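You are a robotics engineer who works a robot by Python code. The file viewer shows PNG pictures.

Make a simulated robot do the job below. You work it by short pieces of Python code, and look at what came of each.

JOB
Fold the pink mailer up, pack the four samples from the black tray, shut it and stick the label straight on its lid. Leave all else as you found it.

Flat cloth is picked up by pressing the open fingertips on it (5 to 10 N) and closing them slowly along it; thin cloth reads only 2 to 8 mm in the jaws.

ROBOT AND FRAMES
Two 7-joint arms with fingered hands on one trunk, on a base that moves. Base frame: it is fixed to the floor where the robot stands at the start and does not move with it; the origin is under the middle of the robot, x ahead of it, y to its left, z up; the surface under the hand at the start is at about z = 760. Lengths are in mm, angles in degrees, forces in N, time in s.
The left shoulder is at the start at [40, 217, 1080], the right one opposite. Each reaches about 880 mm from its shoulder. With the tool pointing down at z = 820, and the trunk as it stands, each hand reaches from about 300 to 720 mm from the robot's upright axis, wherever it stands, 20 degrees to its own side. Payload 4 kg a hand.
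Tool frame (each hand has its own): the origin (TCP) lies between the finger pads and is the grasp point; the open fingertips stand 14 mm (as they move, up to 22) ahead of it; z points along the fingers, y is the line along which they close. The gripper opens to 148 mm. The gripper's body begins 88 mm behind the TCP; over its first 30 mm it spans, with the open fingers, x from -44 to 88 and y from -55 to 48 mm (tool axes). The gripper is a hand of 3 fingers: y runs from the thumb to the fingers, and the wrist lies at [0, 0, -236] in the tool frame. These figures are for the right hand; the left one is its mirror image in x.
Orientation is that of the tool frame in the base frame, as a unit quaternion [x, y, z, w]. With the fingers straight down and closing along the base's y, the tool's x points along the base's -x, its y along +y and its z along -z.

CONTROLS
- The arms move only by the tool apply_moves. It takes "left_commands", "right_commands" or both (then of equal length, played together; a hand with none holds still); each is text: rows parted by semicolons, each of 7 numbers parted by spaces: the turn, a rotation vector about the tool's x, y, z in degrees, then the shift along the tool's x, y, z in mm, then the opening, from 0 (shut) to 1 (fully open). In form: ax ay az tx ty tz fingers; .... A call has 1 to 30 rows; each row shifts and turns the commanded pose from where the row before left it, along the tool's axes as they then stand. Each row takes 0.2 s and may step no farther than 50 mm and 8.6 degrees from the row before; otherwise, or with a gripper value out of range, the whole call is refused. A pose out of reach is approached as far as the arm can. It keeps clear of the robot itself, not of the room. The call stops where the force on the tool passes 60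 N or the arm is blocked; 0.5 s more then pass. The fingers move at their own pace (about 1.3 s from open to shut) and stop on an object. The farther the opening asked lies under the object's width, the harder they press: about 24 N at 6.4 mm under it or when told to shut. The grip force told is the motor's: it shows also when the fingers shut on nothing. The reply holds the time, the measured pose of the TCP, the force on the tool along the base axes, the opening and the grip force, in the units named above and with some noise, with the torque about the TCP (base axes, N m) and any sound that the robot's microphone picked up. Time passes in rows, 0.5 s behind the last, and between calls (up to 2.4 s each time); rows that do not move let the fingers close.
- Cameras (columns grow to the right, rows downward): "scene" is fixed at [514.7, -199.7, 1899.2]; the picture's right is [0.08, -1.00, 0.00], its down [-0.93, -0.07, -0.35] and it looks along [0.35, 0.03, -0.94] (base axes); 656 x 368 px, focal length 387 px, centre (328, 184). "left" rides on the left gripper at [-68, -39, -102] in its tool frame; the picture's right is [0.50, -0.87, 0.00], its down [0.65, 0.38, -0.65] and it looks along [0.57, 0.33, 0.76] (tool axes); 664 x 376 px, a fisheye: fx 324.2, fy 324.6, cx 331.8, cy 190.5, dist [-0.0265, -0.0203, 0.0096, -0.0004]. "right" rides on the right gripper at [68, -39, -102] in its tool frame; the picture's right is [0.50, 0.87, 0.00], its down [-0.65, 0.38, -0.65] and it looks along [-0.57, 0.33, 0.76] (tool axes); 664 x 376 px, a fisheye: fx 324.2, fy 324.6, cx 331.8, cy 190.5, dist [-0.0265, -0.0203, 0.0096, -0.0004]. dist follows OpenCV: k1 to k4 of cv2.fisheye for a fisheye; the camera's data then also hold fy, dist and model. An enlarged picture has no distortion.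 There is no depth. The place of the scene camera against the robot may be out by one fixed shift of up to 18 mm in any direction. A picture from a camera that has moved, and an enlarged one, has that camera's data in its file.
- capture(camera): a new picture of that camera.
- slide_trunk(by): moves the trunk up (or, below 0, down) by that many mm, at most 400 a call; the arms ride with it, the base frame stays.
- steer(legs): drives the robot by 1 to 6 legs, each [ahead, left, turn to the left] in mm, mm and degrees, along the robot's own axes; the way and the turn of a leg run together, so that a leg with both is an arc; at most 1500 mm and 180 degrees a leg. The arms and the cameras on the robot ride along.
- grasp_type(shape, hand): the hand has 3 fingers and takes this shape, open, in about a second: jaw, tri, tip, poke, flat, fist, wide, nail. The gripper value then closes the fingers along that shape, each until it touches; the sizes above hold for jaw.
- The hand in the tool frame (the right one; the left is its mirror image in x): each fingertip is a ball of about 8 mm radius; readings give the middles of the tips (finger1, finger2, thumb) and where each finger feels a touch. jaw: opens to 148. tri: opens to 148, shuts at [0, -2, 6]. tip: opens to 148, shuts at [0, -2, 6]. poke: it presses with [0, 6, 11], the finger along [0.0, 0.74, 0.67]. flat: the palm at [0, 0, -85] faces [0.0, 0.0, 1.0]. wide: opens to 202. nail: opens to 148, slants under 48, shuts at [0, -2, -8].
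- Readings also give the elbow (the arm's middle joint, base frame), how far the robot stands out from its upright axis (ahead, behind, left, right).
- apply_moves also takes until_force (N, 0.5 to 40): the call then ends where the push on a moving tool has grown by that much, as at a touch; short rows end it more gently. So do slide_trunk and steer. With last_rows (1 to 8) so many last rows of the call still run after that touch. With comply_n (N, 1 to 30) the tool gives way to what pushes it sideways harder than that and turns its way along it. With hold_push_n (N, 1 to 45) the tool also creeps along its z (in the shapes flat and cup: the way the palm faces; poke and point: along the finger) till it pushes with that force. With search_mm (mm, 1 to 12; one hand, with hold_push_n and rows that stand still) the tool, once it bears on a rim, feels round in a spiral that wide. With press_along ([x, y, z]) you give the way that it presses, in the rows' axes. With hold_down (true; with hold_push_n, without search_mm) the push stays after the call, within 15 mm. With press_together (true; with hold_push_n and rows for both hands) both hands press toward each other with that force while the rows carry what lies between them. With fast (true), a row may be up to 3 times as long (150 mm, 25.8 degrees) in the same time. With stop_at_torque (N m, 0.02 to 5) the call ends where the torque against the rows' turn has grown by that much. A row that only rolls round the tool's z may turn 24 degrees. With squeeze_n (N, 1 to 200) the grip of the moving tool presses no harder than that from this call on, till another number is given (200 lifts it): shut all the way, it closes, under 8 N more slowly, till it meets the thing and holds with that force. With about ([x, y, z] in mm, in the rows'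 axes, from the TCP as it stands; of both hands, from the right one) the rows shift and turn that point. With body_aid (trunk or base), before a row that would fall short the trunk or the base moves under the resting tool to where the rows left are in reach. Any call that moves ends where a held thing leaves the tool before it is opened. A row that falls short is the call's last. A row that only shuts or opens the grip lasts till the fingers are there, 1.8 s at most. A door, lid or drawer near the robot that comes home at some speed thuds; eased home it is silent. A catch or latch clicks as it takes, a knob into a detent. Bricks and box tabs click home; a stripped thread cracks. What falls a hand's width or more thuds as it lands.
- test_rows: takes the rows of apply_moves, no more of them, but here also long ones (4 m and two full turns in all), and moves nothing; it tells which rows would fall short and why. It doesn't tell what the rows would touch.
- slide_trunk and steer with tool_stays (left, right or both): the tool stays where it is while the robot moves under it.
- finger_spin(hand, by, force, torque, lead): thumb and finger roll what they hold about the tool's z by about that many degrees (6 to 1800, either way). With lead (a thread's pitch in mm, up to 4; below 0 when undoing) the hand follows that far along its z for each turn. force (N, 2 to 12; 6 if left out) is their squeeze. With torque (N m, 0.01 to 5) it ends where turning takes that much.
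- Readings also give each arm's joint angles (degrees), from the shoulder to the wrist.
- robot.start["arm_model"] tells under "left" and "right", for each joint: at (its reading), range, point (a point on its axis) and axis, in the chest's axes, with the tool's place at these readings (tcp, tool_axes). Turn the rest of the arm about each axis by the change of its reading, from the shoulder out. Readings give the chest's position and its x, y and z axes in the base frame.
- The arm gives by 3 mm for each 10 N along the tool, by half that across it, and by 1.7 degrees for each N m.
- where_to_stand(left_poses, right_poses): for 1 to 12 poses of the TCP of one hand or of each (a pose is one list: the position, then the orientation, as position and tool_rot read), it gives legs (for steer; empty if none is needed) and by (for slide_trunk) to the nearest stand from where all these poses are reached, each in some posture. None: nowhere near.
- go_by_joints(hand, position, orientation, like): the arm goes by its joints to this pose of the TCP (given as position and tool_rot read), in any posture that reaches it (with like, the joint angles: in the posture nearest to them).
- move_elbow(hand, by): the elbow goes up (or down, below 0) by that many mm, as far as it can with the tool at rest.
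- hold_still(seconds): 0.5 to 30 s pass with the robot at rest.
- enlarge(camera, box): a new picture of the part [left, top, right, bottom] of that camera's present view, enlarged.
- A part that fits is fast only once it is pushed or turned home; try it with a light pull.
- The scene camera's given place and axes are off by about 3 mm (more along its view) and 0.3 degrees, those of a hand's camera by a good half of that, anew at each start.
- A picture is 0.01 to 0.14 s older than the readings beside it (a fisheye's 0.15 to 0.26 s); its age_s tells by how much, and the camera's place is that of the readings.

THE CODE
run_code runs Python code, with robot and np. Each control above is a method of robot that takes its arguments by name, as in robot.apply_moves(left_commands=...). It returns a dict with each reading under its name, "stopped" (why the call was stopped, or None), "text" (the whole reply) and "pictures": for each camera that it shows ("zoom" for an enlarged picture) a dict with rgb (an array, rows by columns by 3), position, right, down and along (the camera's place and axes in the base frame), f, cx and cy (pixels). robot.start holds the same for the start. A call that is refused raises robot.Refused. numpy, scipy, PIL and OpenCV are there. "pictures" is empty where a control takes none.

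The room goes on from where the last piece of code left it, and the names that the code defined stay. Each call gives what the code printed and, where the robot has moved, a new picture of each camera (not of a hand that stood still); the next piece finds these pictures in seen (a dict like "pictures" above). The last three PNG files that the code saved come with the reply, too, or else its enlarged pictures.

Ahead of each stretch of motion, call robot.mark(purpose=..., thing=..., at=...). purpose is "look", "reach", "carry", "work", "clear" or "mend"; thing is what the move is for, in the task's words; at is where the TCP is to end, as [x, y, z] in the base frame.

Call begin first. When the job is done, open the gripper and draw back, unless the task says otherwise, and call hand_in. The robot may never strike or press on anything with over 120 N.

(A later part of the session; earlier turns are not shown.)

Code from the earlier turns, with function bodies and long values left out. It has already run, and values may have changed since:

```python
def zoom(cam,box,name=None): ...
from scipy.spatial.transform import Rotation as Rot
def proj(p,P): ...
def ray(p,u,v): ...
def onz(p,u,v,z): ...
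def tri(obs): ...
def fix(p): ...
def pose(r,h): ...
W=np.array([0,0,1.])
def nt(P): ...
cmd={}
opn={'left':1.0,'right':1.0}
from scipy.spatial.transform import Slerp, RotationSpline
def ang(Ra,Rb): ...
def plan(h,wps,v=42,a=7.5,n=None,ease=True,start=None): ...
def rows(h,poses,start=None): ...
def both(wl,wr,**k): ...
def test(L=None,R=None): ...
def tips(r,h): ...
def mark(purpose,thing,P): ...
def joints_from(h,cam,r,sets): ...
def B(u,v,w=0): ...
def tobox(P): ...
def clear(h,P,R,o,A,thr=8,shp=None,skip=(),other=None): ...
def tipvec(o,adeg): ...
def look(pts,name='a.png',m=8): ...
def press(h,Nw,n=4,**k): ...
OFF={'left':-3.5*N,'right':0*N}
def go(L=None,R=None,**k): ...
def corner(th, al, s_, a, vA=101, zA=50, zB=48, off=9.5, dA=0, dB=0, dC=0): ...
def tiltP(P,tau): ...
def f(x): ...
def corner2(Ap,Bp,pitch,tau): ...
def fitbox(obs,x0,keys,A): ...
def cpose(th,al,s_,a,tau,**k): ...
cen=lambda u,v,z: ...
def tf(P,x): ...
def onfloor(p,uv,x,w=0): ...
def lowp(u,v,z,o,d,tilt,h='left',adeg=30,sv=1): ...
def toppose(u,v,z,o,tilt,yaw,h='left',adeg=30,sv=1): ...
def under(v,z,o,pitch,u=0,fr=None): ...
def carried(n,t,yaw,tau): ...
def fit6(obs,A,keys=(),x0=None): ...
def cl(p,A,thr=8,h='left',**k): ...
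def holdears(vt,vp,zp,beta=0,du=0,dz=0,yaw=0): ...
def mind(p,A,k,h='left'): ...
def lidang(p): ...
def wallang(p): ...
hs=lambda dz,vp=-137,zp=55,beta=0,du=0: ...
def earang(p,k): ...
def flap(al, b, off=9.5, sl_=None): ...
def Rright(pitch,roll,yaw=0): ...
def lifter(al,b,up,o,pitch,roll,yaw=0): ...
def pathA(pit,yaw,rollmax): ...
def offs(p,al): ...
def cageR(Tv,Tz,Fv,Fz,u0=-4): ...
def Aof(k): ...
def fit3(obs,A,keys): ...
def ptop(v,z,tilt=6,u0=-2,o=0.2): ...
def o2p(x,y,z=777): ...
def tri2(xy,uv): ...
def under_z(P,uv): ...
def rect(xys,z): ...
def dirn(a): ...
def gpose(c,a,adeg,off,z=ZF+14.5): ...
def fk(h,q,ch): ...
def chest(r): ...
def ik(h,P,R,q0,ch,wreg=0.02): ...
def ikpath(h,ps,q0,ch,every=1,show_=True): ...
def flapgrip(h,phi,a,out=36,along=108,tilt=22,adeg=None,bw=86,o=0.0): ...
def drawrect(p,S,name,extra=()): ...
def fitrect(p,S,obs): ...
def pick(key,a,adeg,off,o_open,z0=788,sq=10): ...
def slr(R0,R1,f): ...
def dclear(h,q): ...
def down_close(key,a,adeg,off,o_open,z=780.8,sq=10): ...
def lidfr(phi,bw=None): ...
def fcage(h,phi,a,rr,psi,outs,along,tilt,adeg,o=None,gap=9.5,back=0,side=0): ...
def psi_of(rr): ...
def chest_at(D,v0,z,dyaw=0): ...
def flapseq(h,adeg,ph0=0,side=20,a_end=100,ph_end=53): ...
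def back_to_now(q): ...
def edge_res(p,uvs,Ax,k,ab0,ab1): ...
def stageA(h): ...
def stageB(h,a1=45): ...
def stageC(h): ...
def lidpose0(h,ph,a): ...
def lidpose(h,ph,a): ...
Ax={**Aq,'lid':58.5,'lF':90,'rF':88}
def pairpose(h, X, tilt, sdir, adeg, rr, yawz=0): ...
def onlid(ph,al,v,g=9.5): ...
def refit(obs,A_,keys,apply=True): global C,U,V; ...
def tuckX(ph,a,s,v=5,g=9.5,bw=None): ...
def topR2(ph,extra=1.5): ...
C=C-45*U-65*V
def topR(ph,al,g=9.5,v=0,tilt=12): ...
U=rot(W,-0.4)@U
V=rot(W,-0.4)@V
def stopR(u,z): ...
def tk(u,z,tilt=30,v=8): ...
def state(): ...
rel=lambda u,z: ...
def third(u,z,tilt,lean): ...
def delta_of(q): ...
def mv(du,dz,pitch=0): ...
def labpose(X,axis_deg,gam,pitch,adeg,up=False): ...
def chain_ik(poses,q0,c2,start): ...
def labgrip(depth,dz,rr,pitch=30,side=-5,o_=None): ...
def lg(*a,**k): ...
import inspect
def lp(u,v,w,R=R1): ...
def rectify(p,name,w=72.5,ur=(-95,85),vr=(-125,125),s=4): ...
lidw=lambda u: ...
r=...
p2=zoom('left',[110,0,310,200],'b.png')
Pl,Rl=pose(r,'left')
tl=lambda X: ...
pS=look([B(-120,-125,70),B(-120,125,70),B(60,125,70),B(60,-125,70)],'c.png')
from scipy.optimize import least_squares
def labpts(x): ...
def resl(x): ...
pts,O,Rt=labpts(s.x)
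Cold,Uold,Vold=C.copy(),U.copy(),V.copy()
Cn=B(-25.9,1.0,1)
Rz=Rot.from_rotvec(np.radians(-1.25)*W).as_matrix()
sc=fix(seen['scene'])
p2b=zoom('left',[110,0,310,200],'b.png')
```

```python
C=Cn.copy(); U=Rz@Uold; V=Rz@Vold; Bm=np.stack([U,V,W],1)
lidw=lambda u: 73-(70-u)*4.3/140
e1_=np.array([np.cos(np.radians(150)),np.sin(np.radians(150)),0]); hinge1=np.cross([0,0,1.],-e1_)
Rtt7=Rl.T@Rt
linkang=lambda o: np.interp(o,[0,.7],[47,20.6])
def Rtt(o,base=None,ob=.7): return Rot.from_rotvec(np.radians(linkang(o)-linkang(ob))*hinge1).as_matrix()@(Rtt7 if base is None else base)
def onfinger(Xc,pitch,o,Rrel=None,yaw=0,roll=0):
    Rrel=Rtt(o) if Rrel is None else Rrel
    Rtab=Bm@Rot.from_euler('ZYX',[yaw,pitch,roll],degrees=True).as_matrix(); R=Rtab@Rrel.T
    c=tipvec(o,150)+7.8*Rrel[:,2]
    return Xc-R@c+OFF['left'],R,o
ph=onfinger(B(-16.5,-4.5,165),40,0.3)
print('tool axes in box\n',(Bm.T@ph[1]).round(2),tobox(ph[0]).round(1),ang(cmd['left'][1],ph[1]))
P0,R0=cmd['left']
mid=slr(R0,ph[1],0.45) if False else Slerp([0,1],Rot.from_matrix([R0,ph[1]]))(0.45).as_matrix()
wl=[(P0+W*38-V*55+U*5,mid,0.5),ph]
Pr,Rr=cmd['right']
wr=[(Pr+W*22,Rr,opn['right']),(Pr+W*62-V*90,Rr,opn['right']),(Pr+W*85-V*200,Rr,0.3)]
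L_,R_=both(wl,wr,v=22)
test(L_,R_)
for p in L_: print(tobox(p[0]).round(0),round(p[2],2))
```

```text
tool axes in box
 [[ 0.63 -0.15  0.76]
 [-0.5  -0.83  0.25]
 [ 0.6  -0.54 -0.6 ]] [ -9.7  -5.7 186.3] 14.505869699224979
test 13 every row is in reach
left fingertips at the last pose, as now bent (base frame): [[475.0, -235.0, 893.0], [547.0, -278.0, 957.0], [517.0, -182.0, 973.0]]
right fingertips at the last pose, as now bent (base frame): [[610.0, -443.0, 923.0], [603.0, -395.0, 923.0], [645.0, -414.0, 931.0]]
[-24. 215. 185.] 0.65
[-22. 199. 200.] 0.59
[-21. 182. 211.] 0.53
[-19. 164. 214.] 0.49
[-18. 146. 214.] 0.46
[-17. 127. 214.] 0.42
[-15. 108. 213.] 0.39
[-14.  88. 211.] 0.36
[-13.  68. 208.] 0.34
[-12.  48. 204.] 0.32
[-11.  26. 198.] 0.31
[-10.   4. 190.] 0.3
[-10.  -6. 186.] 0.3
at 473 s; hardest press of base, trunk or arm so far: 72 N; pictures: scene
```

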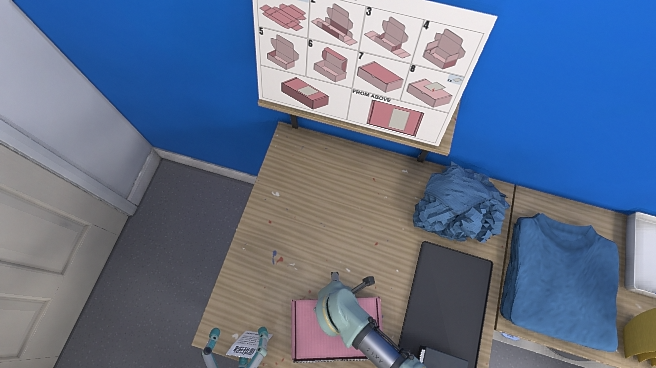

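```python
pl=onfinger(B(-42,-4.5,95),48,0.3)
test(L_+plan('left',[pl],start=L_[-1],v=30),R_)
mark('mend','label',ph[0])
r=go(L=L_,R=R_)
pS=look([B(-90,-110,70),B(-90,110,70),B(90,110,70),B(90,-110,70),B(-60,0,150)],'a.png')
zl=zoom('left',[130,0,430,300],'c.png')
cr=seen['right'] if False else r['pictures']['right']; q=proj(cr,B(20,0,120)); print(q)
zr=zoom('right',[int(q[0]-90),int(min(q[1]-90,196)),int(q[0]+90),int(min(q[1]+90,376))],'b.png')
```

```text
test 17 every row is in reach
left fingertips at the last pose, as now bent (base frame): [[445.0, -239.0, 827.0], [525.0, -281.0, 881.0], [498.0, -184.0, 900.0]]
right fingertips at the last pose, as now bent (base frame): [[610.0, -443.0, 923.0], [603.0, -395.0, 923.0], [645.0, -414.0, 931.0]]
t 476.9 stopped: None
  left P [ 509.5 -233.4  945.9] nt [ 546.89 -122.37  945.9 ] F(n,t,w) [-0.43 -0.4  -0.7 ] tq [ 0.   -0.01 -0.03] w 48.0 g 0.0 q [ 124.  -13. -106.   91. -141.  121.  131.]
     err [-0.34  0.94 -1.39] [-0.47  0.53 -0.17]
  right P [ 617.2 -414.9  931. ] nt [ 689.98 -277.51  931.  ] F(n,t,w) [ 0.19  0.55 -0.3 ] tq [-0.01 -0.02  0.01] w 41.0 g 0.1 q [ 124.   29. -124.   67.  -88.   92.   -8.]
     err [-1.11  2.53  0.32] [ 0.1  -0.07 -0.15]
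  >> left_touch: [[-22.5, 12.9, 4.9], -, -]
  >> left joints allow a turn about the tool's z of: [100.0, -50.0]
  >> right joints allow a turn about the tool's z of: [180.0, -160.0]
  >> hardest press of base, trunk or arm so far: 72 N
  >> stops so far: 2, the hardest at 61 N
Traceback (most recent call last):
  File "code331", line 8, in <module>
    cr=seen['right'] if False else r['pictures']['right']; q=proj(cr,B(20,0,120)); print(q)
                                   ~~~~~~~~~~~~~^^^^^^^^^
KeyError: 'right'
at 477 s; hardest press of base, trunk or arm so far: 72 N; pictures: scene, right, left, a.png, c.png
```

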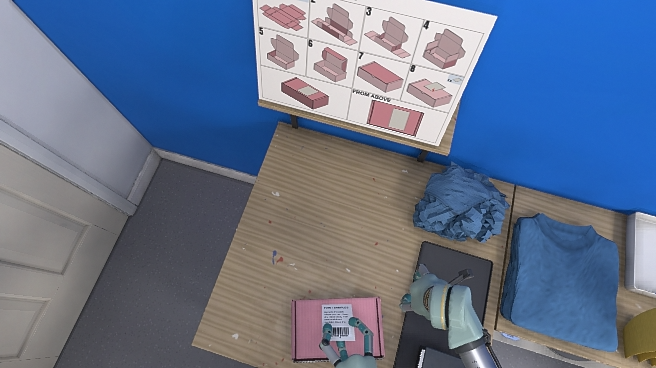

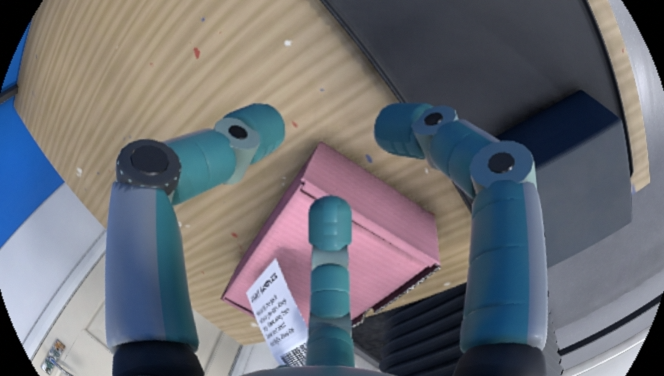

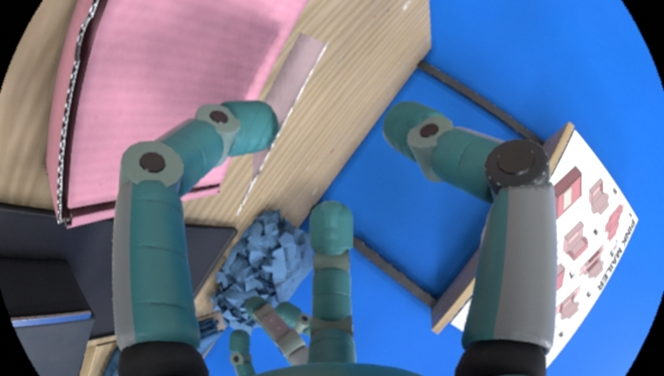

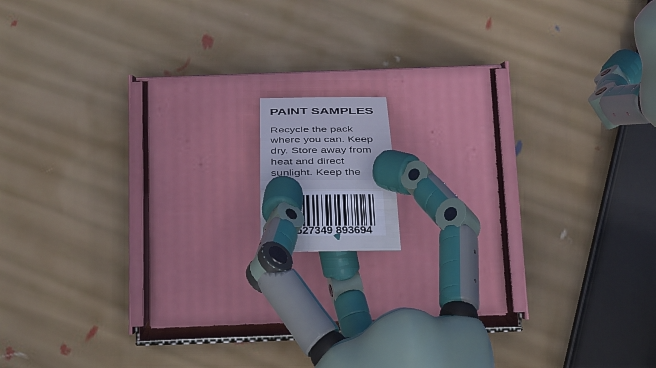

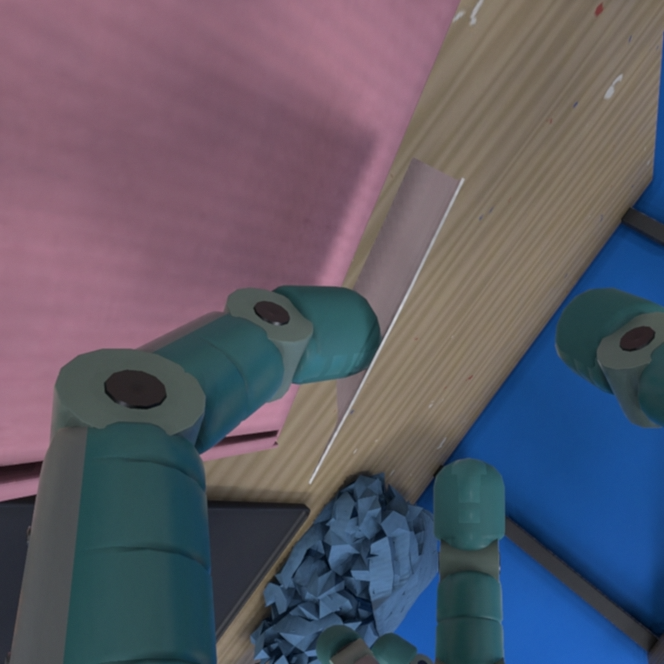

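```python
zr=zoom('right',[210,246,340,376],'b.png')
pz=look([B(-45,-45,165),B(-45,45,165),B(72,45,73),B(72,-45,73)],'a.png')
```

```text
at 477 s; hardest press of base, trunk or arm so far: 72 N; pictures: b.png, a.png
```

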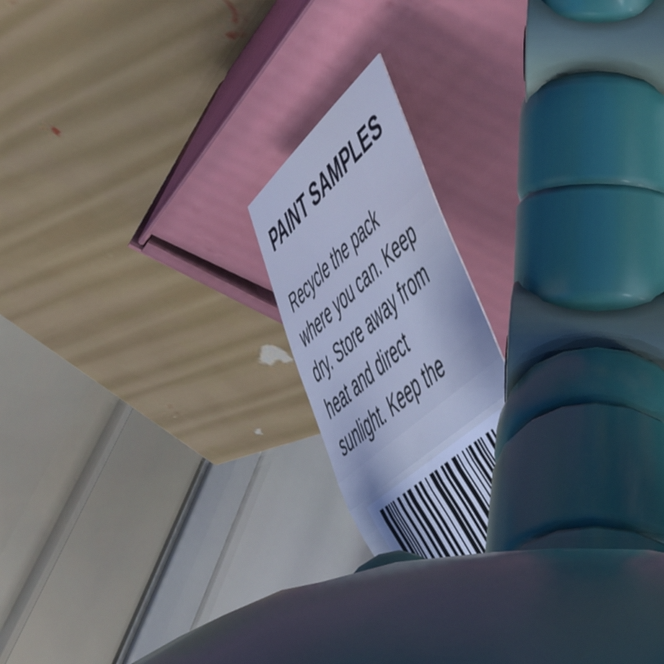

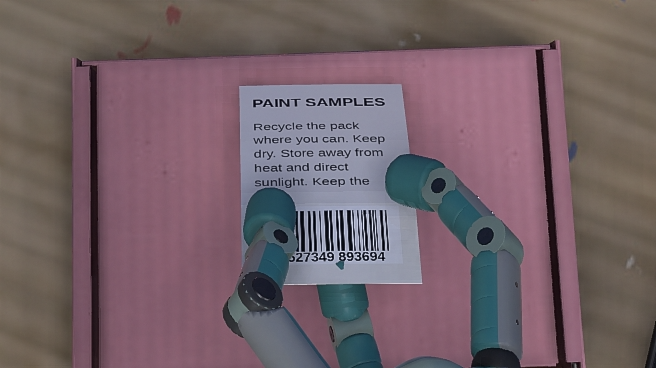

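```python
def fitlab(obs,x0,line=None):
    def res(x):
        pts,O,R=labpts(x); o=[]
        for p,k,u,v in obs:
            a,d=ray(p,u,v); o+=list(np.cross(pts[k]-a,d))
        if line:
            a,d=ray(*line); n=np.cross(d,R[:,1]); o.append((O-a)@n/np.linalg.norm(n))
        return np.r_[o,x[6:]*0.02]
    s=least_squares(res,x0); print('x',s.x.round(1),'max res',np.abs(s.fun).max().round(1))
    pts,O,R=labpts(s.x); print({k:tobox(v).round(1).tolist() for k,v in pts.items()}); return s.x,pts,O,R
obs=[(pz,'FL',239,85),(pz,'FR',401,84),(pz,'ER',422,283),(zr,'FL',248,207),(zr,'FR',380,53),(zl,'EL',463,179),(zl,'ER',310,484),(zl,'FL',413,157)]
x,pts,O,Rt=fitlab(obs,[-25,0,170,0,40,0,10,3],(pz,285,284))
Pl,Rl=pose(r,'left'); tp=[np.array(t) for t in tips(r,'left')]; T=Pl+Rl@np.array([-22.5,12.9,4.9])
print('finger1 centre in tab frame',(Rt.T@(tp[0]-O)).round(1),'touch',(Rt.T@(T-O)).round(1),'tips',[tobox(t).round(1) for t in tp])
for nm,s_,r_ in (('FL',(239,85),(248,207)),('FR',(401,84),(380,53))):
    X,e=tri([(pz,*s_),(zr,*r_)]); print(nm,tobox(X).round(1),np.round(e,1))
im,us,vs=rectify(pS,'b.png',lidw)
```

```text
x [-28.9  -0.5 166.7  -0.3  38.8   1.1   2.8   2.8] max res 1.3
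{'EL': [-28.2, 37.5, 167.2], 'ER': [-29.6, -38.5, 166.1], 'KL': [1.4, 37.4, 143.5], 'KR': [0.1, -38.6, 142.3], 'ML': [29.8, 37.2, 118.2], 'MR': [28.5, -38.7, 117.1], 'FL': [57.0, 37.2, 91.6], 'FR': [55.6, -38.8, 90.5]}
finger1 centre in tab frame [ 8.8 -2.8 -6.7] touch [ 8.  -2.6  0.2] tips [array([-26.3,  -3.2, 155.9]), array([  9.4, -29.9, 188.9]), array([ -0.9,  23.4, 198.3])]
FL [57.5 37.1 92.7] [0.1 0.1]
FR [ 55.5 -39.1  91.2] [0.3 0.3]
at 477 s; hardest press of base, trunk or arm so far: 72 N; pictures: b.png
```

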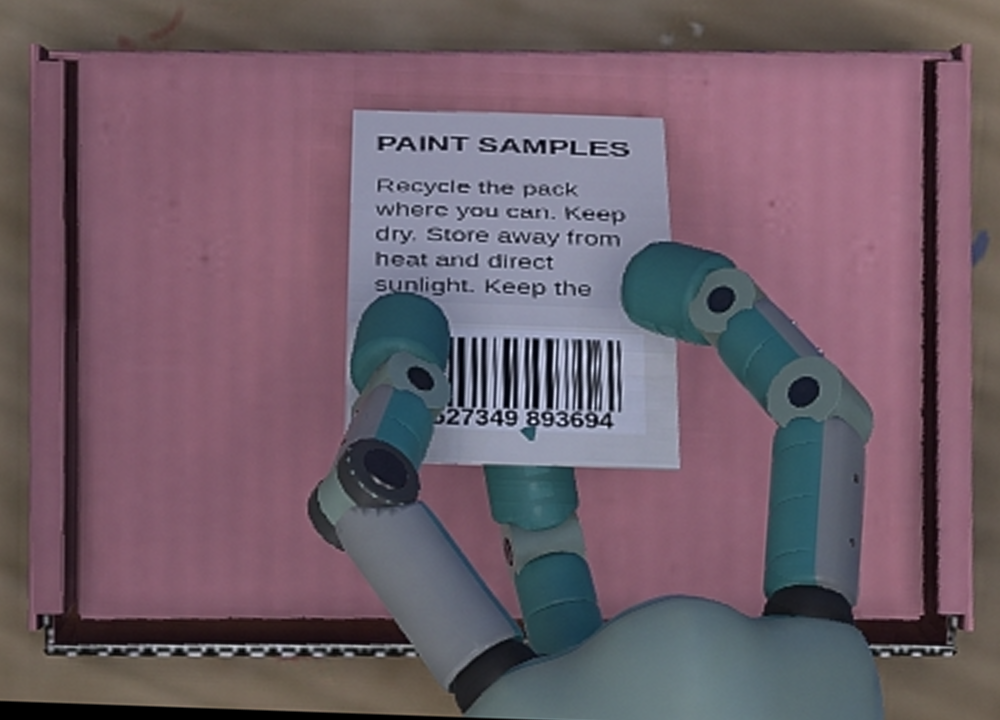

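```python
P0,R0=cmd['left']; c0=O+Rt@np.array([8.5,-2.8,0]); loc=R0.T@(c0-P0); print(tobox(c0).round(1))
R1=Rot.from_rotvec(np.radians(1.15)*W-np.radians(0.9)*U).as_matrix()@R0
def lp(u,v,w,R=None):
    R=R1 if R is None else R
    return B(u,v,w)-R@loc
wps=[(lp(-21.3,-2.8,144),R1,.3),(lp(-31,-2.8,131),R1,.3),(lp(-37,-2.8,119),R1,.3),(lp(-40,-2.8,108),R1,.3),(lp(-42,-2.8,98),R1,.3)]
L=plan('left',wps,v=8)
print([cl(p,Ax,thr=10) for p in L][-2:])
mark('mend','label',wps[-1][0])
r=go(L=L,until_force=4)
pS=look([B(-90,-110,70),B(-90,110,70),B(90,110,70),B(90,-110,70)],'a.png')
zr=zoom('right',[210,216,370,376],'b.png')
im,us,vs=rectify(pS,'c.png',lidw)
```

```text
[-22.3  -3.3 161.3]
[[], []]
t 480.6 stopped: None
  left P [ 488.5 -235.2  881.3] nt [ 526.73 -128.5   881.3 ] F(n,t,w) [0.52 0.42 0.6 ] tq [ 0.03  0.02 -0.04] w 48.0 g 0.1 q [ 119.  -15. -109.   96. -144.  122.  141.]
     err [-1.71  0.21 -2.72] [-0.03  0.64 -0.23]
  >> left_touch: [[-21.7, 13.1, 5.5], -, -]
  >> left joints allow a turn about the tool's z of: [80.0, -40.0]
  >> hardest press of base, trunk or arm so far: 72 N
  >> stops so far: 2, the hardest at 61 N
at 481 s; hardest press of base, trunk or arm so far: 72 N; pictures: scene, left, a.png, b.png, c.png
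```

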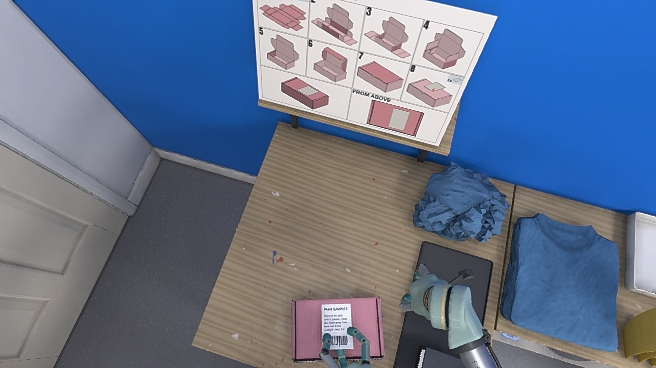

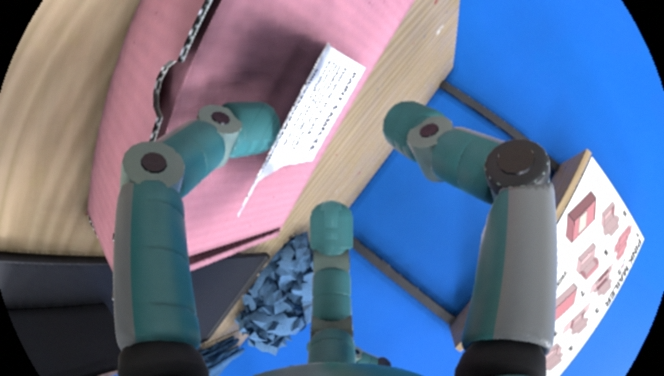

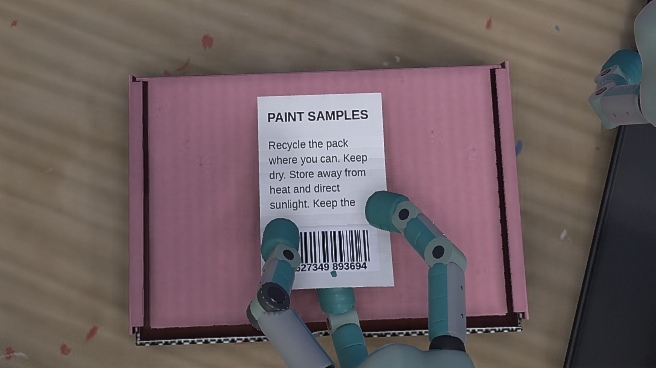

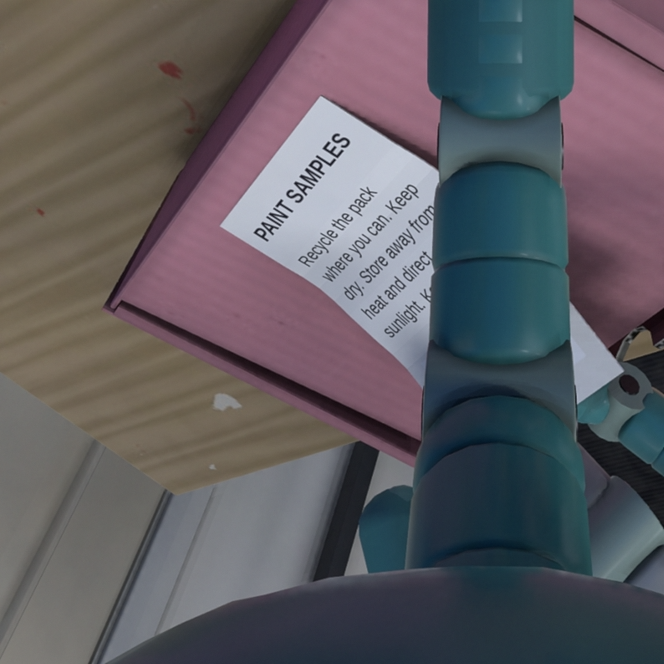

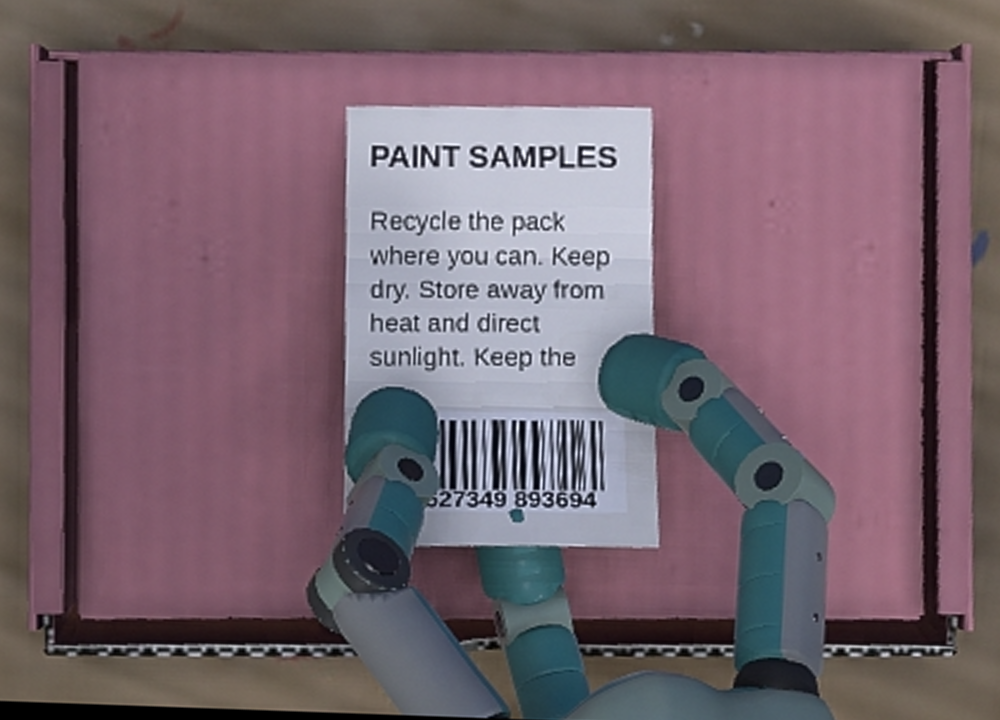

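```python
Xp=B(37,0,72.0+10)
Pp,Rp,op=pairpose('right',Xp,12,1,270,25); Pp=Pp+U*2+V*1
wr=[(Pp+V*-70+W*55+U*6,Rp,op),(Pp+V*-10+W*27+U*3,Rp,op),(Pp+W*5,Rp,op)]
R_=plan('right',wr,v=36)
oth=('left',cmd['left'][0]-OFF['left'],cmd['left'][1],opn['left'])
cs=[cl(p,Ax,thr=15,h='right',other=oth) for p in R_]; print(cs)
tx=robot.test_rows(right_commands=rows('right',R_))['text']; print(tx)
if 'every row is in reach' in tx and not any('hand' in c and int(c.split()[-1])<6 for cc in cs for c in cc):
    mark('mend','label',Pp)
    r=go(R=R_,quiet=True)
    r=go(R=plan('right',[(Pp-W*7,Rp,op)],v=4,ease=False),until_force=4,quiet=True)
    r=press('right',20,n=7)
    print([tobox(t).round(1) for t in tips(r,'right')])
    zr=zoom('right',[250,40,580,370],'b.png'); zl=zoom('left',[130,0,430,300],'c.png')
```

```text
[[], [], [], [], [], [], ['hand:f30.1 12'], ['lid:tip30 9', 'hand:f30.1 7']]
every row is in reach
right fingertips at the last pose, as now bent (base frame): [[559.0, -247.0, 848.0], [553.0, -197.0, 848.0], [599.0, -217.0, 857.0]]
t 484.1 stopped: stopped in row 3 (right hand): the force on the tool changed by as much as was asked; the commanded pose now lies on the row's line, as far along as the tool got
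  right P [ 568.6 -219.1  851.5] nt [601.73 -96.09 851.5 ] F(n,t,w) [ 0.37  0.18 -0.1 ] tq [ 0.02 -0.04 -0.01] w 37.3 g 0.0 q [ 118.   15. -118.   85.  -92.   79.   31.]
     err [0.2  1.81 7.03] [ 0.06  0.05 -0.1 ]
  >> left_touch: [[-21.9, 12.7, 3.8], -, -]
  >> right joints allow a turn about the tool's z of: [140.0, -200.0]
  >> hardest press of base, trunk or arm so far: 72 N
  >> stops so far: 2, the hardest at 61 N
  >> stopped in row 3 (right hand): the force on the tool changed by as much as was asked; the commanded pose now lies on the row's line, as far along as the tool got
t 486.1 stopped: None
  right P [ 568.2 -219.1  849.4] nt [601.34 -96.18 849.4 ] F(n,t,w) [-2.11 -2.59 22.5 ] tq [-0.18  0.27 -0.01] w 38.6 g 0.0 q [ 118.   15. -119.   85.  -92.   79.   31.]
     err [-0.4  0.  -2.1] [ 0.08 -0.08  0.01]
  >> left_mean force: [0.72, 0.07, -0.27]
  >> left_touch: [[-21.0, 12.4, 4.3], -, -]
  >> right_mean force: [-2.26, -1.05, 16.38]
  >> right_still pressing with: 20
  >> right_touch: [[19.4, 15.7, 13.8], [-20.1, 16.1, 15.1], -]
  >> right joints allow a turn about the tool's z of: [140.0, -200.0]
  >> hardest press of base, trunk or arm so far: 72 N
  >> stops so far: 2, the hardest at 61 N
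[array([ 38.8, -21.6,  80. ]), array([38.8, 25.5, 80.6]), array([76.7,  2.4, 88.1])]
at 486 s; hardest press of base, trunk or arm so far: 72 N; pictures: scene, right, b.png, c.png
```

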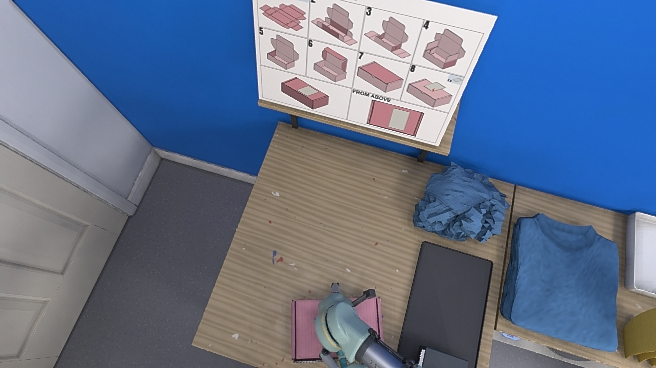

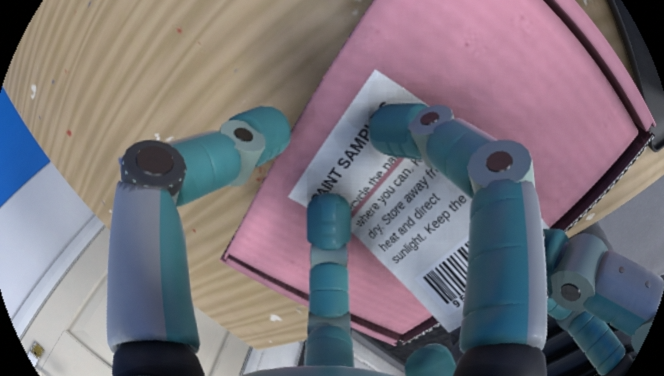

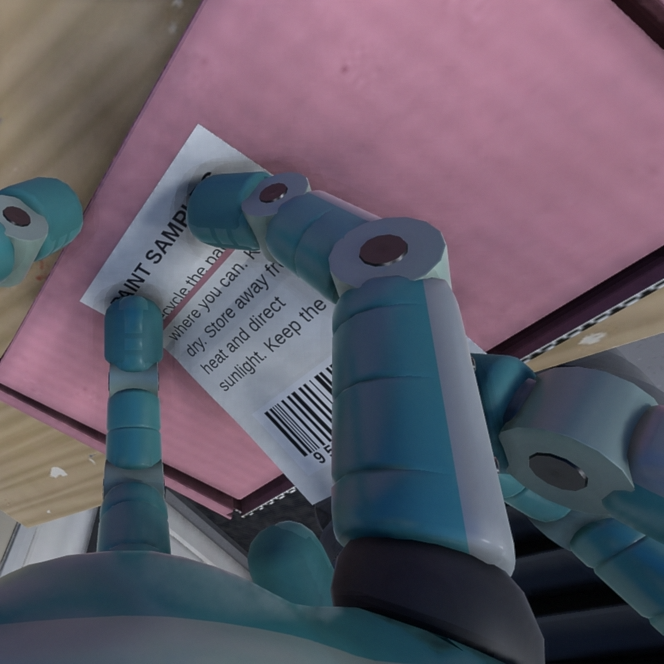

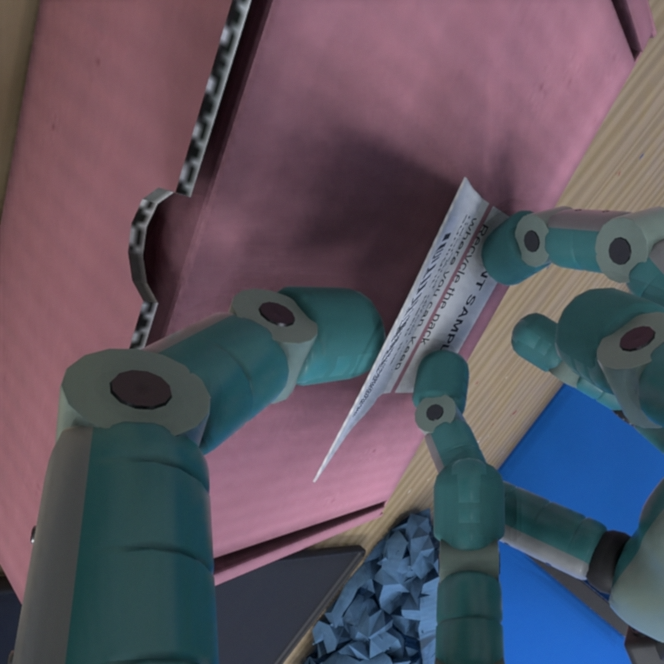

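```python
P0,R0=cmd['left']; cl_=tipvec(.3,150); c1=P0+R0@cl_
def lq(du,dw,dp,o=.3):
    R=Rot.from_rotvec(np.radians(dp)*V).as_matrix()@R0
    return (c1+U*du+W*dw-R@tipvec(o,150),R,o)
L=[lq(-1.5*i,-0.15*i,0.8*i) for i in range(1,13)]
oth=('right',cmd['right'][0],cmd['right'][1],opn['right'])
print([cl(p,Ax,thr=8,other=oth) for p in L[::3]])
mark('mend','label',L[-1][0])
r=go(L=L,until_force=12)
print(r['left_ft_force'],r['right_ft_force'],[tobox(t).round(1) for t in tips(r,'left')])
zr=zoom('right',[250,40,580,370],'b.png'); zl=zoom('left',[130,0,430,300],'c.png')
```

```text
[['hand:f30.3 7'], [], [], []]
t 489.6 stopped: None
  left P [ 476.6 -236.1  877. ] nt [ 515.27 -131.85  877.  ] F(n,t,w) [-0.59  0.39 -0.7 ] tq [ 0.02 -0.01  0.02] w 47.1 g 0.0 q [ 117.  -13. -105.   94. -138.  121.  135.]
     err [-0.05  0.85 -2.47] [-0.09  0.65 -0.22]
  >> right_still pressing with: 20
  >> right_touch: [[20.4, 17.7, 15.5], [-20.2, 16.2, 14.5], -]
  >> left joints allow a turn about the tool's z of: [140.0, -50.0]
  >> hardest press of base, trunk or arm so far: 72 N
  >> stops so far: 2, the hardest at 61 N
[-0.5, 0.5, -0.7] [-1.1, -2.2, 20.1] [array([-62.4,  -2.5,  90.9]), array([-22.6, -28.5, 116.8]), array([-32.3,  24.7, 127.6])]
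at 490 s; hardest press of base, trunk or arm so far: 72 N; pictures: scene, left, b.png, c.png
```

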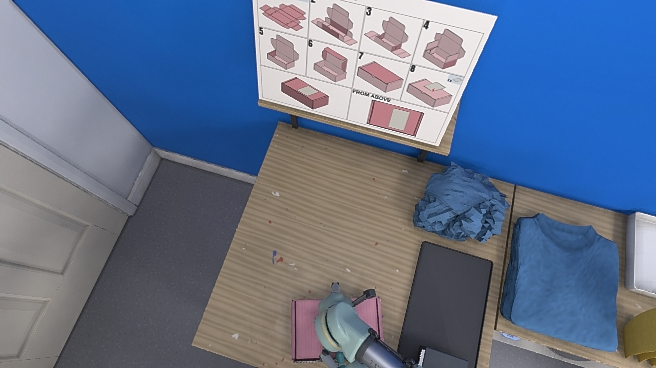

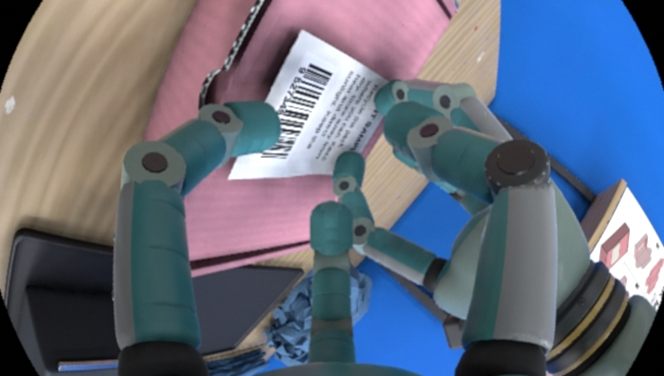

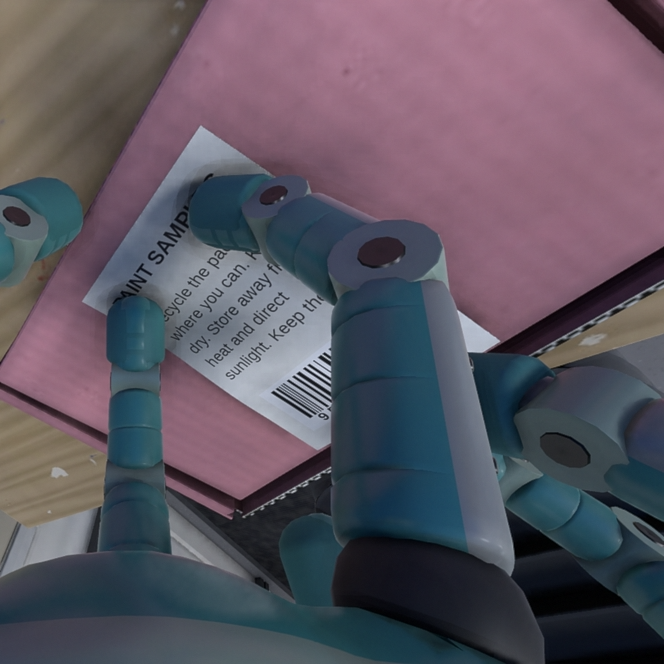

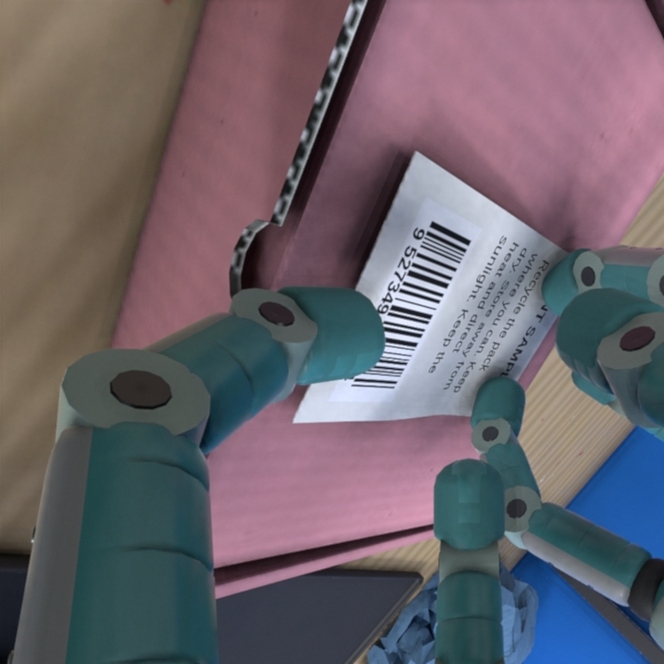

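```python
X,e=tri([(zr,499,346),(zl,293,422)]); print('ER',tobox(X).round(1),np.round(e,1))
for w_ in (69.7,72,75): print(w_,tobox(onz(zl,414,150,761+w_)).round(1),tobox(onz(zl,293,422,761+w_)).round(1),tobox(onz(zr,499,346,761+w_)).round(1),tobox(onz(zr,316,450,761+w_)).round(1))
print('far',tobox(onz(zr,201,125,761+73)).round(1),tobox(onz(zr,82,302,761+73)).round(1))
P0,R0=cmd['left']
Rk=Rot.from_rotvec(np.radians(-12)*W).as_matrix()@R0
wl=[(P0+W*14-U*18+V*4,R0,0.3),(P0+W*38-U*36+V*70,None,0.4),(P0+W*60+U*5+V*250,Rk,0.7)]
Lc=plan('left',wl,v=34)
oth=('right',cmd['right'][0],cmd['right'][1],opn['right'])
print([cl(p,Ax,thr=10,other=oth) for p in Lc]); test(Lc,None)
```

```text
ER [-56.5 -35.2  78.1] [0.2 0.2]
69.7 [-49.3  40.4  69.7] [-48.7 -41.4  69.7] [-65.2 -32.9  69.7] [-62.8  47.3  69.7]
72 [-51.5  40.3  72. ] [-50.8 -39.8  72. ] [-62.8 -33.5  72. ] [-60.4  45.3  72. ]
75 [-54.2  40.2  75. ] [-53.6 -37.6  75. ] [-59.6 -34.3  75. ] [-57.3  42.6  75. ]
far [ 58.4 -37.7  73. ] [58.9 38.3 73. ]
[[], [], [], [], [], [], [], [], [], []]
test 10 every row is in reach
left fingertips at the last pose, as now bent (base frame): [[434.0, 15.0, 912.0], [471.0, -14.0, 938.0], [467.0, 39.0, 949.0]]
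at 490 s; hardest press of base, trunk or arm so far: 72 N; pictures: scene
```

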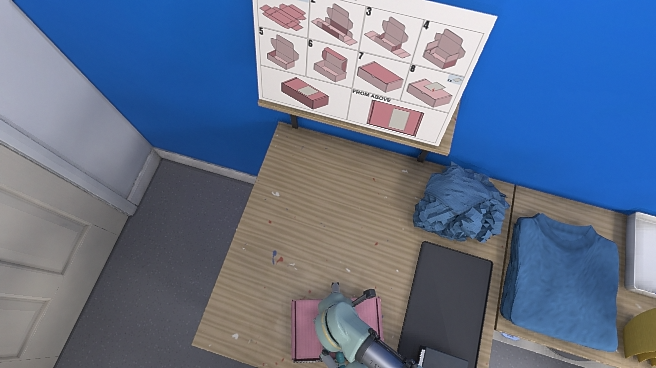

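```python
mark('clear','label',wl[-1][0])
r=go(L=Lc)
Pm,Rm,om=pairpose('right',B(1,0,71+10),12,1,270,25); Pm=Pm+U*1-V*0.5
Pa=pose(r,'right')[0]
wr=[(Pa+W*8,Rm,om),(Pa+W*14-U*14,Rm,om),(Pm+W*10,Rm,om)]
R_=plan('right',wr,v=12)
mark('reach','label',wr[-1][0])
r=go(R=R_)
print([tobox(t).round(1) for t in tips(r,'right')])
zr=zoom('right',[220,10,550,340],'b.png')
cL=robot.capture(camera='left')['pictures']['left']; q=proj(cL,B(0,0,72)); print(q)
zl=zoom('left',[int(q[0]-60),int(q[1]-60),int(q[0]+60),int(q[1]+60)],'c.png')
```

```text
t 492.9 stopped: None
  left P [453.6  11.7 940.2] nt [441.26 105.75 940.2 ] F(n,t,w) [ 0.5   0.52 -0.6 ] tq [-0.01  0.01  0.  ] w 98.6 g 0.0 q [ 127.   32. -103.  137. -140.  115.  125.]
     err [ 0.16 -0.32  0.73] [-0.17  0.47 -0.06]
  >> right_still pressing with: 20
  >> right_touch: [[19.9, 17.8, 15.2], [-20.3, 16.8, 15.0], -]
  >> left joints allow a turn about the tool's z of: [330.0, -70.0]
  >> hardest press of base, trunk or arm so far: 72 N
  >> stops so far: 2, the hardest at 61 N
t 495.0 stopped: None
  right P [ 531.3 -226.3  856.9] nt [ 566.74 -110.89  856.9 ] F(n,t,w) [-0.06  0.29 -0.2 ] tq [0.   0.04 0.05] w 38.5 g 0.0 q [ 121.   19. -118.   95.  -94.   78.   38.]
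     err [-0.51  0.27 -3.57] [-0.03  0.13 -0.04]
  >> right joints allow a turn about the tool's z of: [170.0, -210.0]
  >> hardest press of base, trunk or arm so far: 72 N
  >> stops so far: 2, the hardest at 61 N
[array([ -0.2, -22.6,  86.6]), array([ 0.2, 24.1, 87.6]), array([39.3, -0.6, 95.5])]
[209.66 288.85]
at 495 s; hardest press of base, trunk or arm so far: 72 N; pictures: scene, right, left, b.png, c.png
```

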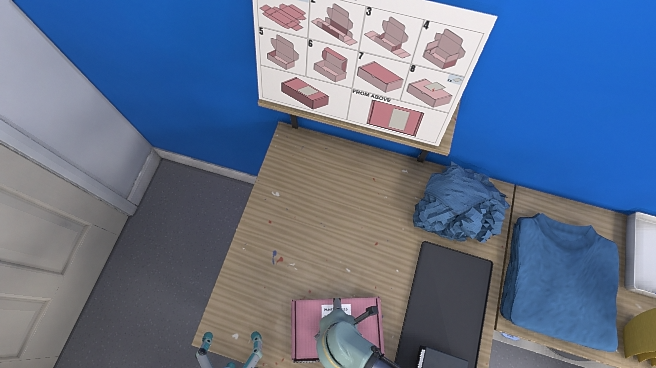

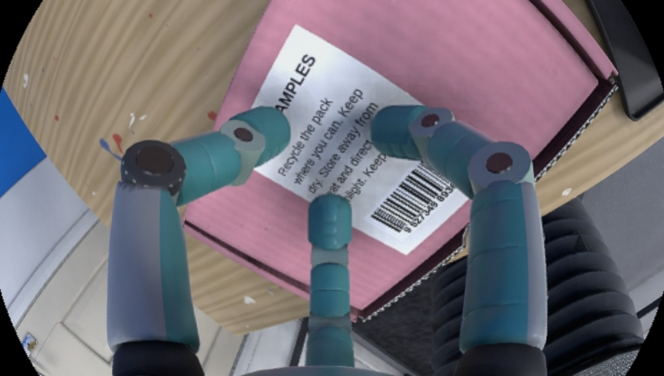

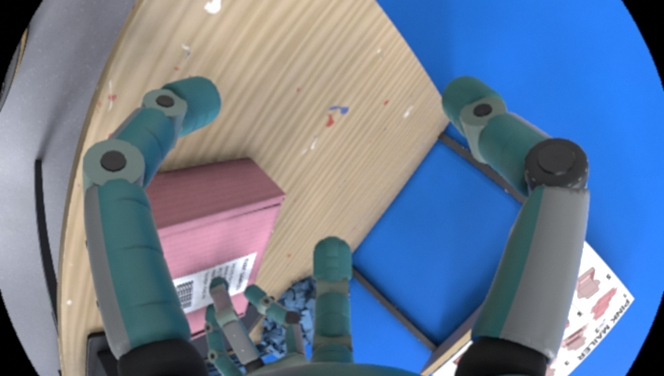

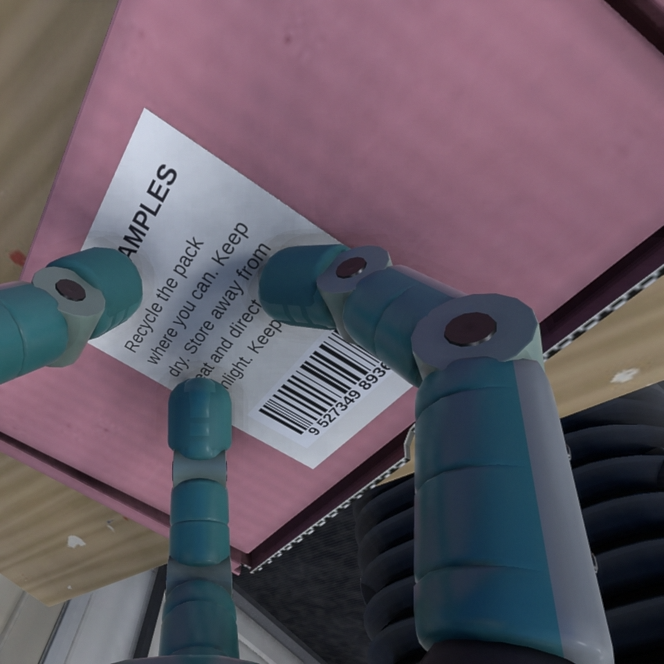

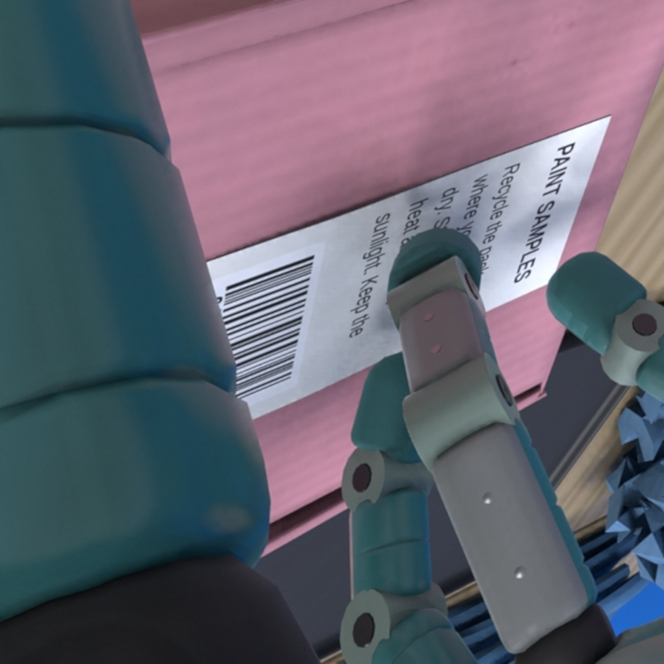

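```python
Pd=Pm-W*6
mark('work','label',Pm)
r=go(R=plan('right',[(Pd,Rm,om)],v=5,ease=False)+[(Pd,Rm,om)]*4)
print([tobox(t).round(1) for t in tips(r,'right')])
zr=zoom('right',[220,10,550,340],'b.png')
zl=zoom('left',[int(q[0]-60),int(q[1]-60),int(q[0]+60),int(q[1]+60)],'c.png')
```

```text
t 497.0 stopped: None
  right P [ 531.6 -228.   848.7] nt [ 567.39 -112.49  848.7 ] F(n,t,w) [-2.1  -1.16 17.1 ] tq [-0.12  0.23 -0.03] w 37.8 g 0.0 q [ 120.   19. -118.   95.  -95.   77.   38.]
     err [-0.21 -1.43  4.23] [ 0.13  0.14 -0.02]
  >> left_mean force: [0.16, -0.16, -0.06]
  >> right_mean force: [-2.62, -0.99, 15.37]
  >> right_touch: [[20.2, 16.4, 15.5], [-19.9, 15.9, 14.2], -]
  >> right joints allow a turn about the tool's z of: [130.0, -210.0]
  >> hardest press of base, trunk or arm so far: 72 N
  >> stops so far: 2, the hardest at 61 N
[array([  1. , -25. ,  79.3]), array([ 1.3, 21.1, 79.2]), array([39.4, -2.3, 87.3])]
at 497 s; hardest press of base, trunk or arm so far: 72 N; pictures: scene, right, b.png, c.png
```

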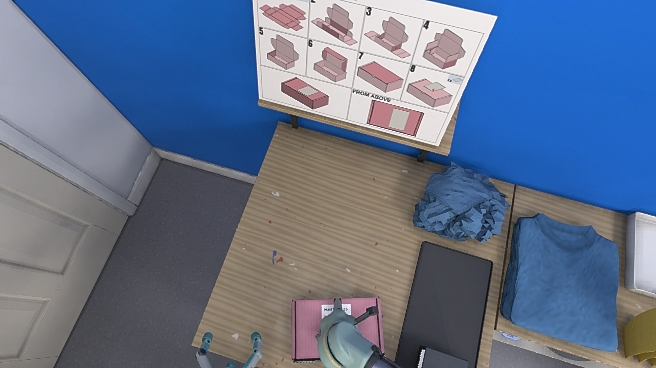

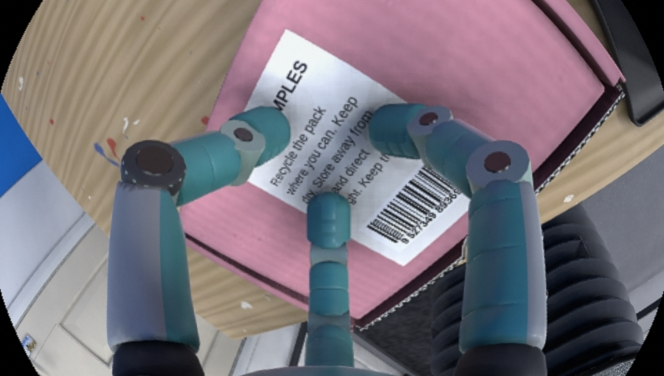

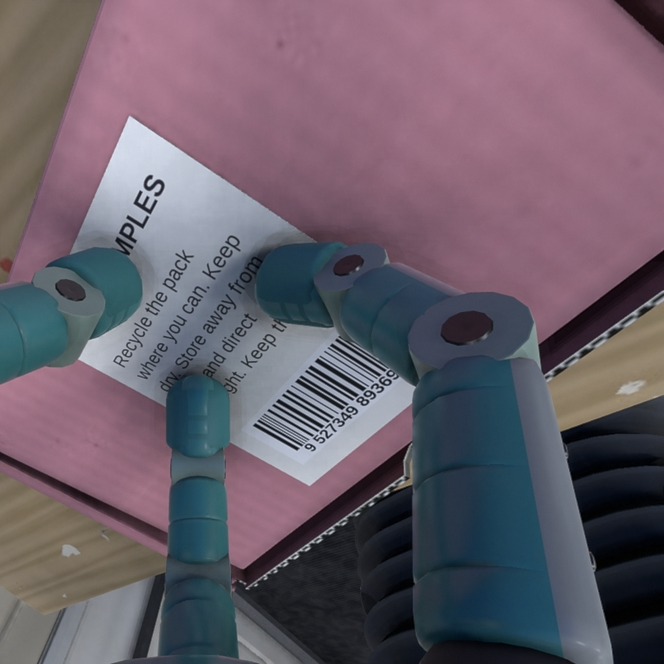

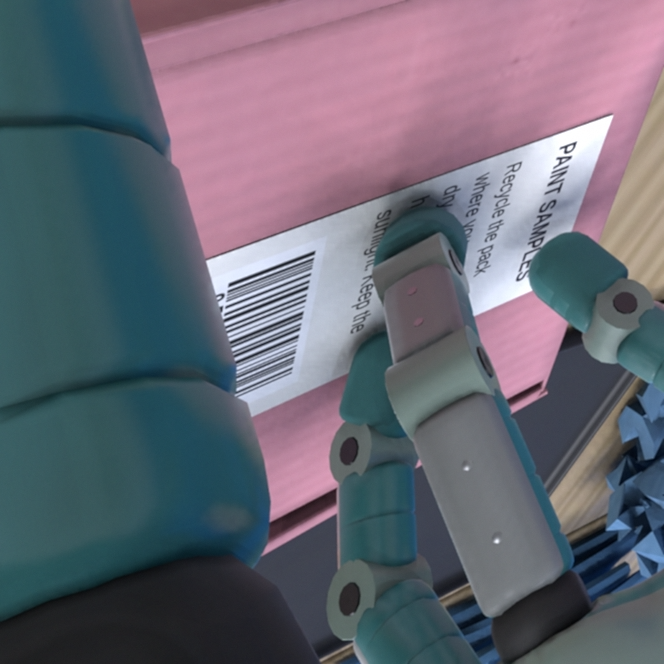

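```python
def hop(u0,u1,dv=0.8):
    Pa_=cmd['right'][0]; Pt_,Rt_,ot_=pairpose('right',B(u1,dv,lidw(u1)+10),12,1,270,25)
    s_=np.sign(u1-u0)
    up=plan('right',[(Pa_+W*13,Rt_,ot_),(Pa_+W*20+U*s_*10,Rt_,ot_),(Pt_+W*13-U*s_*8,Rt_,ot_),(Pt_+W*6,Rt_,ot_)],v=14)
    dn=plan('right',[(Pt_-W*6,Rt_,ot_)],v=4.5,ease=False,start=up[-1])
    return up+dn+[dn[-1]]*4,Pt_
R_,Pt=hop(1,-39)
mark('work','label',Pt)
r=go(R=R_)
print([tobox(t).round(1) for t in tips(r,'right')])
zr=zoom('right',[200,0,530,330],'b.png')
zl=zoom('left',[int(q[0]-60),int(q[1]-60),int(q[0]+60),int(q[1]+60)],'c.png')
```

```text
t 499.7 stopped: None
  right P [ 490.8 -230.3  846.3] nt [ 527.96 -123.22  846.3 ] F(n,t,w) [-2.49 -0.32 16.8 ] tq [-0.03  0.26  0.05] w 37.6 g 0.0 q [ 122.   22. -118.  106.  -97.   76.   46.]
     err [-0.12 -0.4   3.18] [ 0.14  0.13 -0.1 ]
  >> left_mean force: [0.12, 0.03, -0.14]
  >> right_mean force: [-3.05, -0.03, 15.52]
  >> right_touch: [[18.9, 15.1, 15.2], [-19.8, 15.8, 15.2], -]
  >> right joints allow a turn about the tool's z of: [130.0, -220.0]
  >> hardest press of base, trunk or arm so far: 72 N
  >> stops so far: 2, the hardest at 61 N
[array([-38.6, -22.6,  77.2]), array([-39.4,  23.5,  76.8]), array([-1.4, -0. , 84.9])]
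at 500 s; hardest press of base, trunk or arm so far: 72 N; pictures: scene, right, b.png, c.png
```

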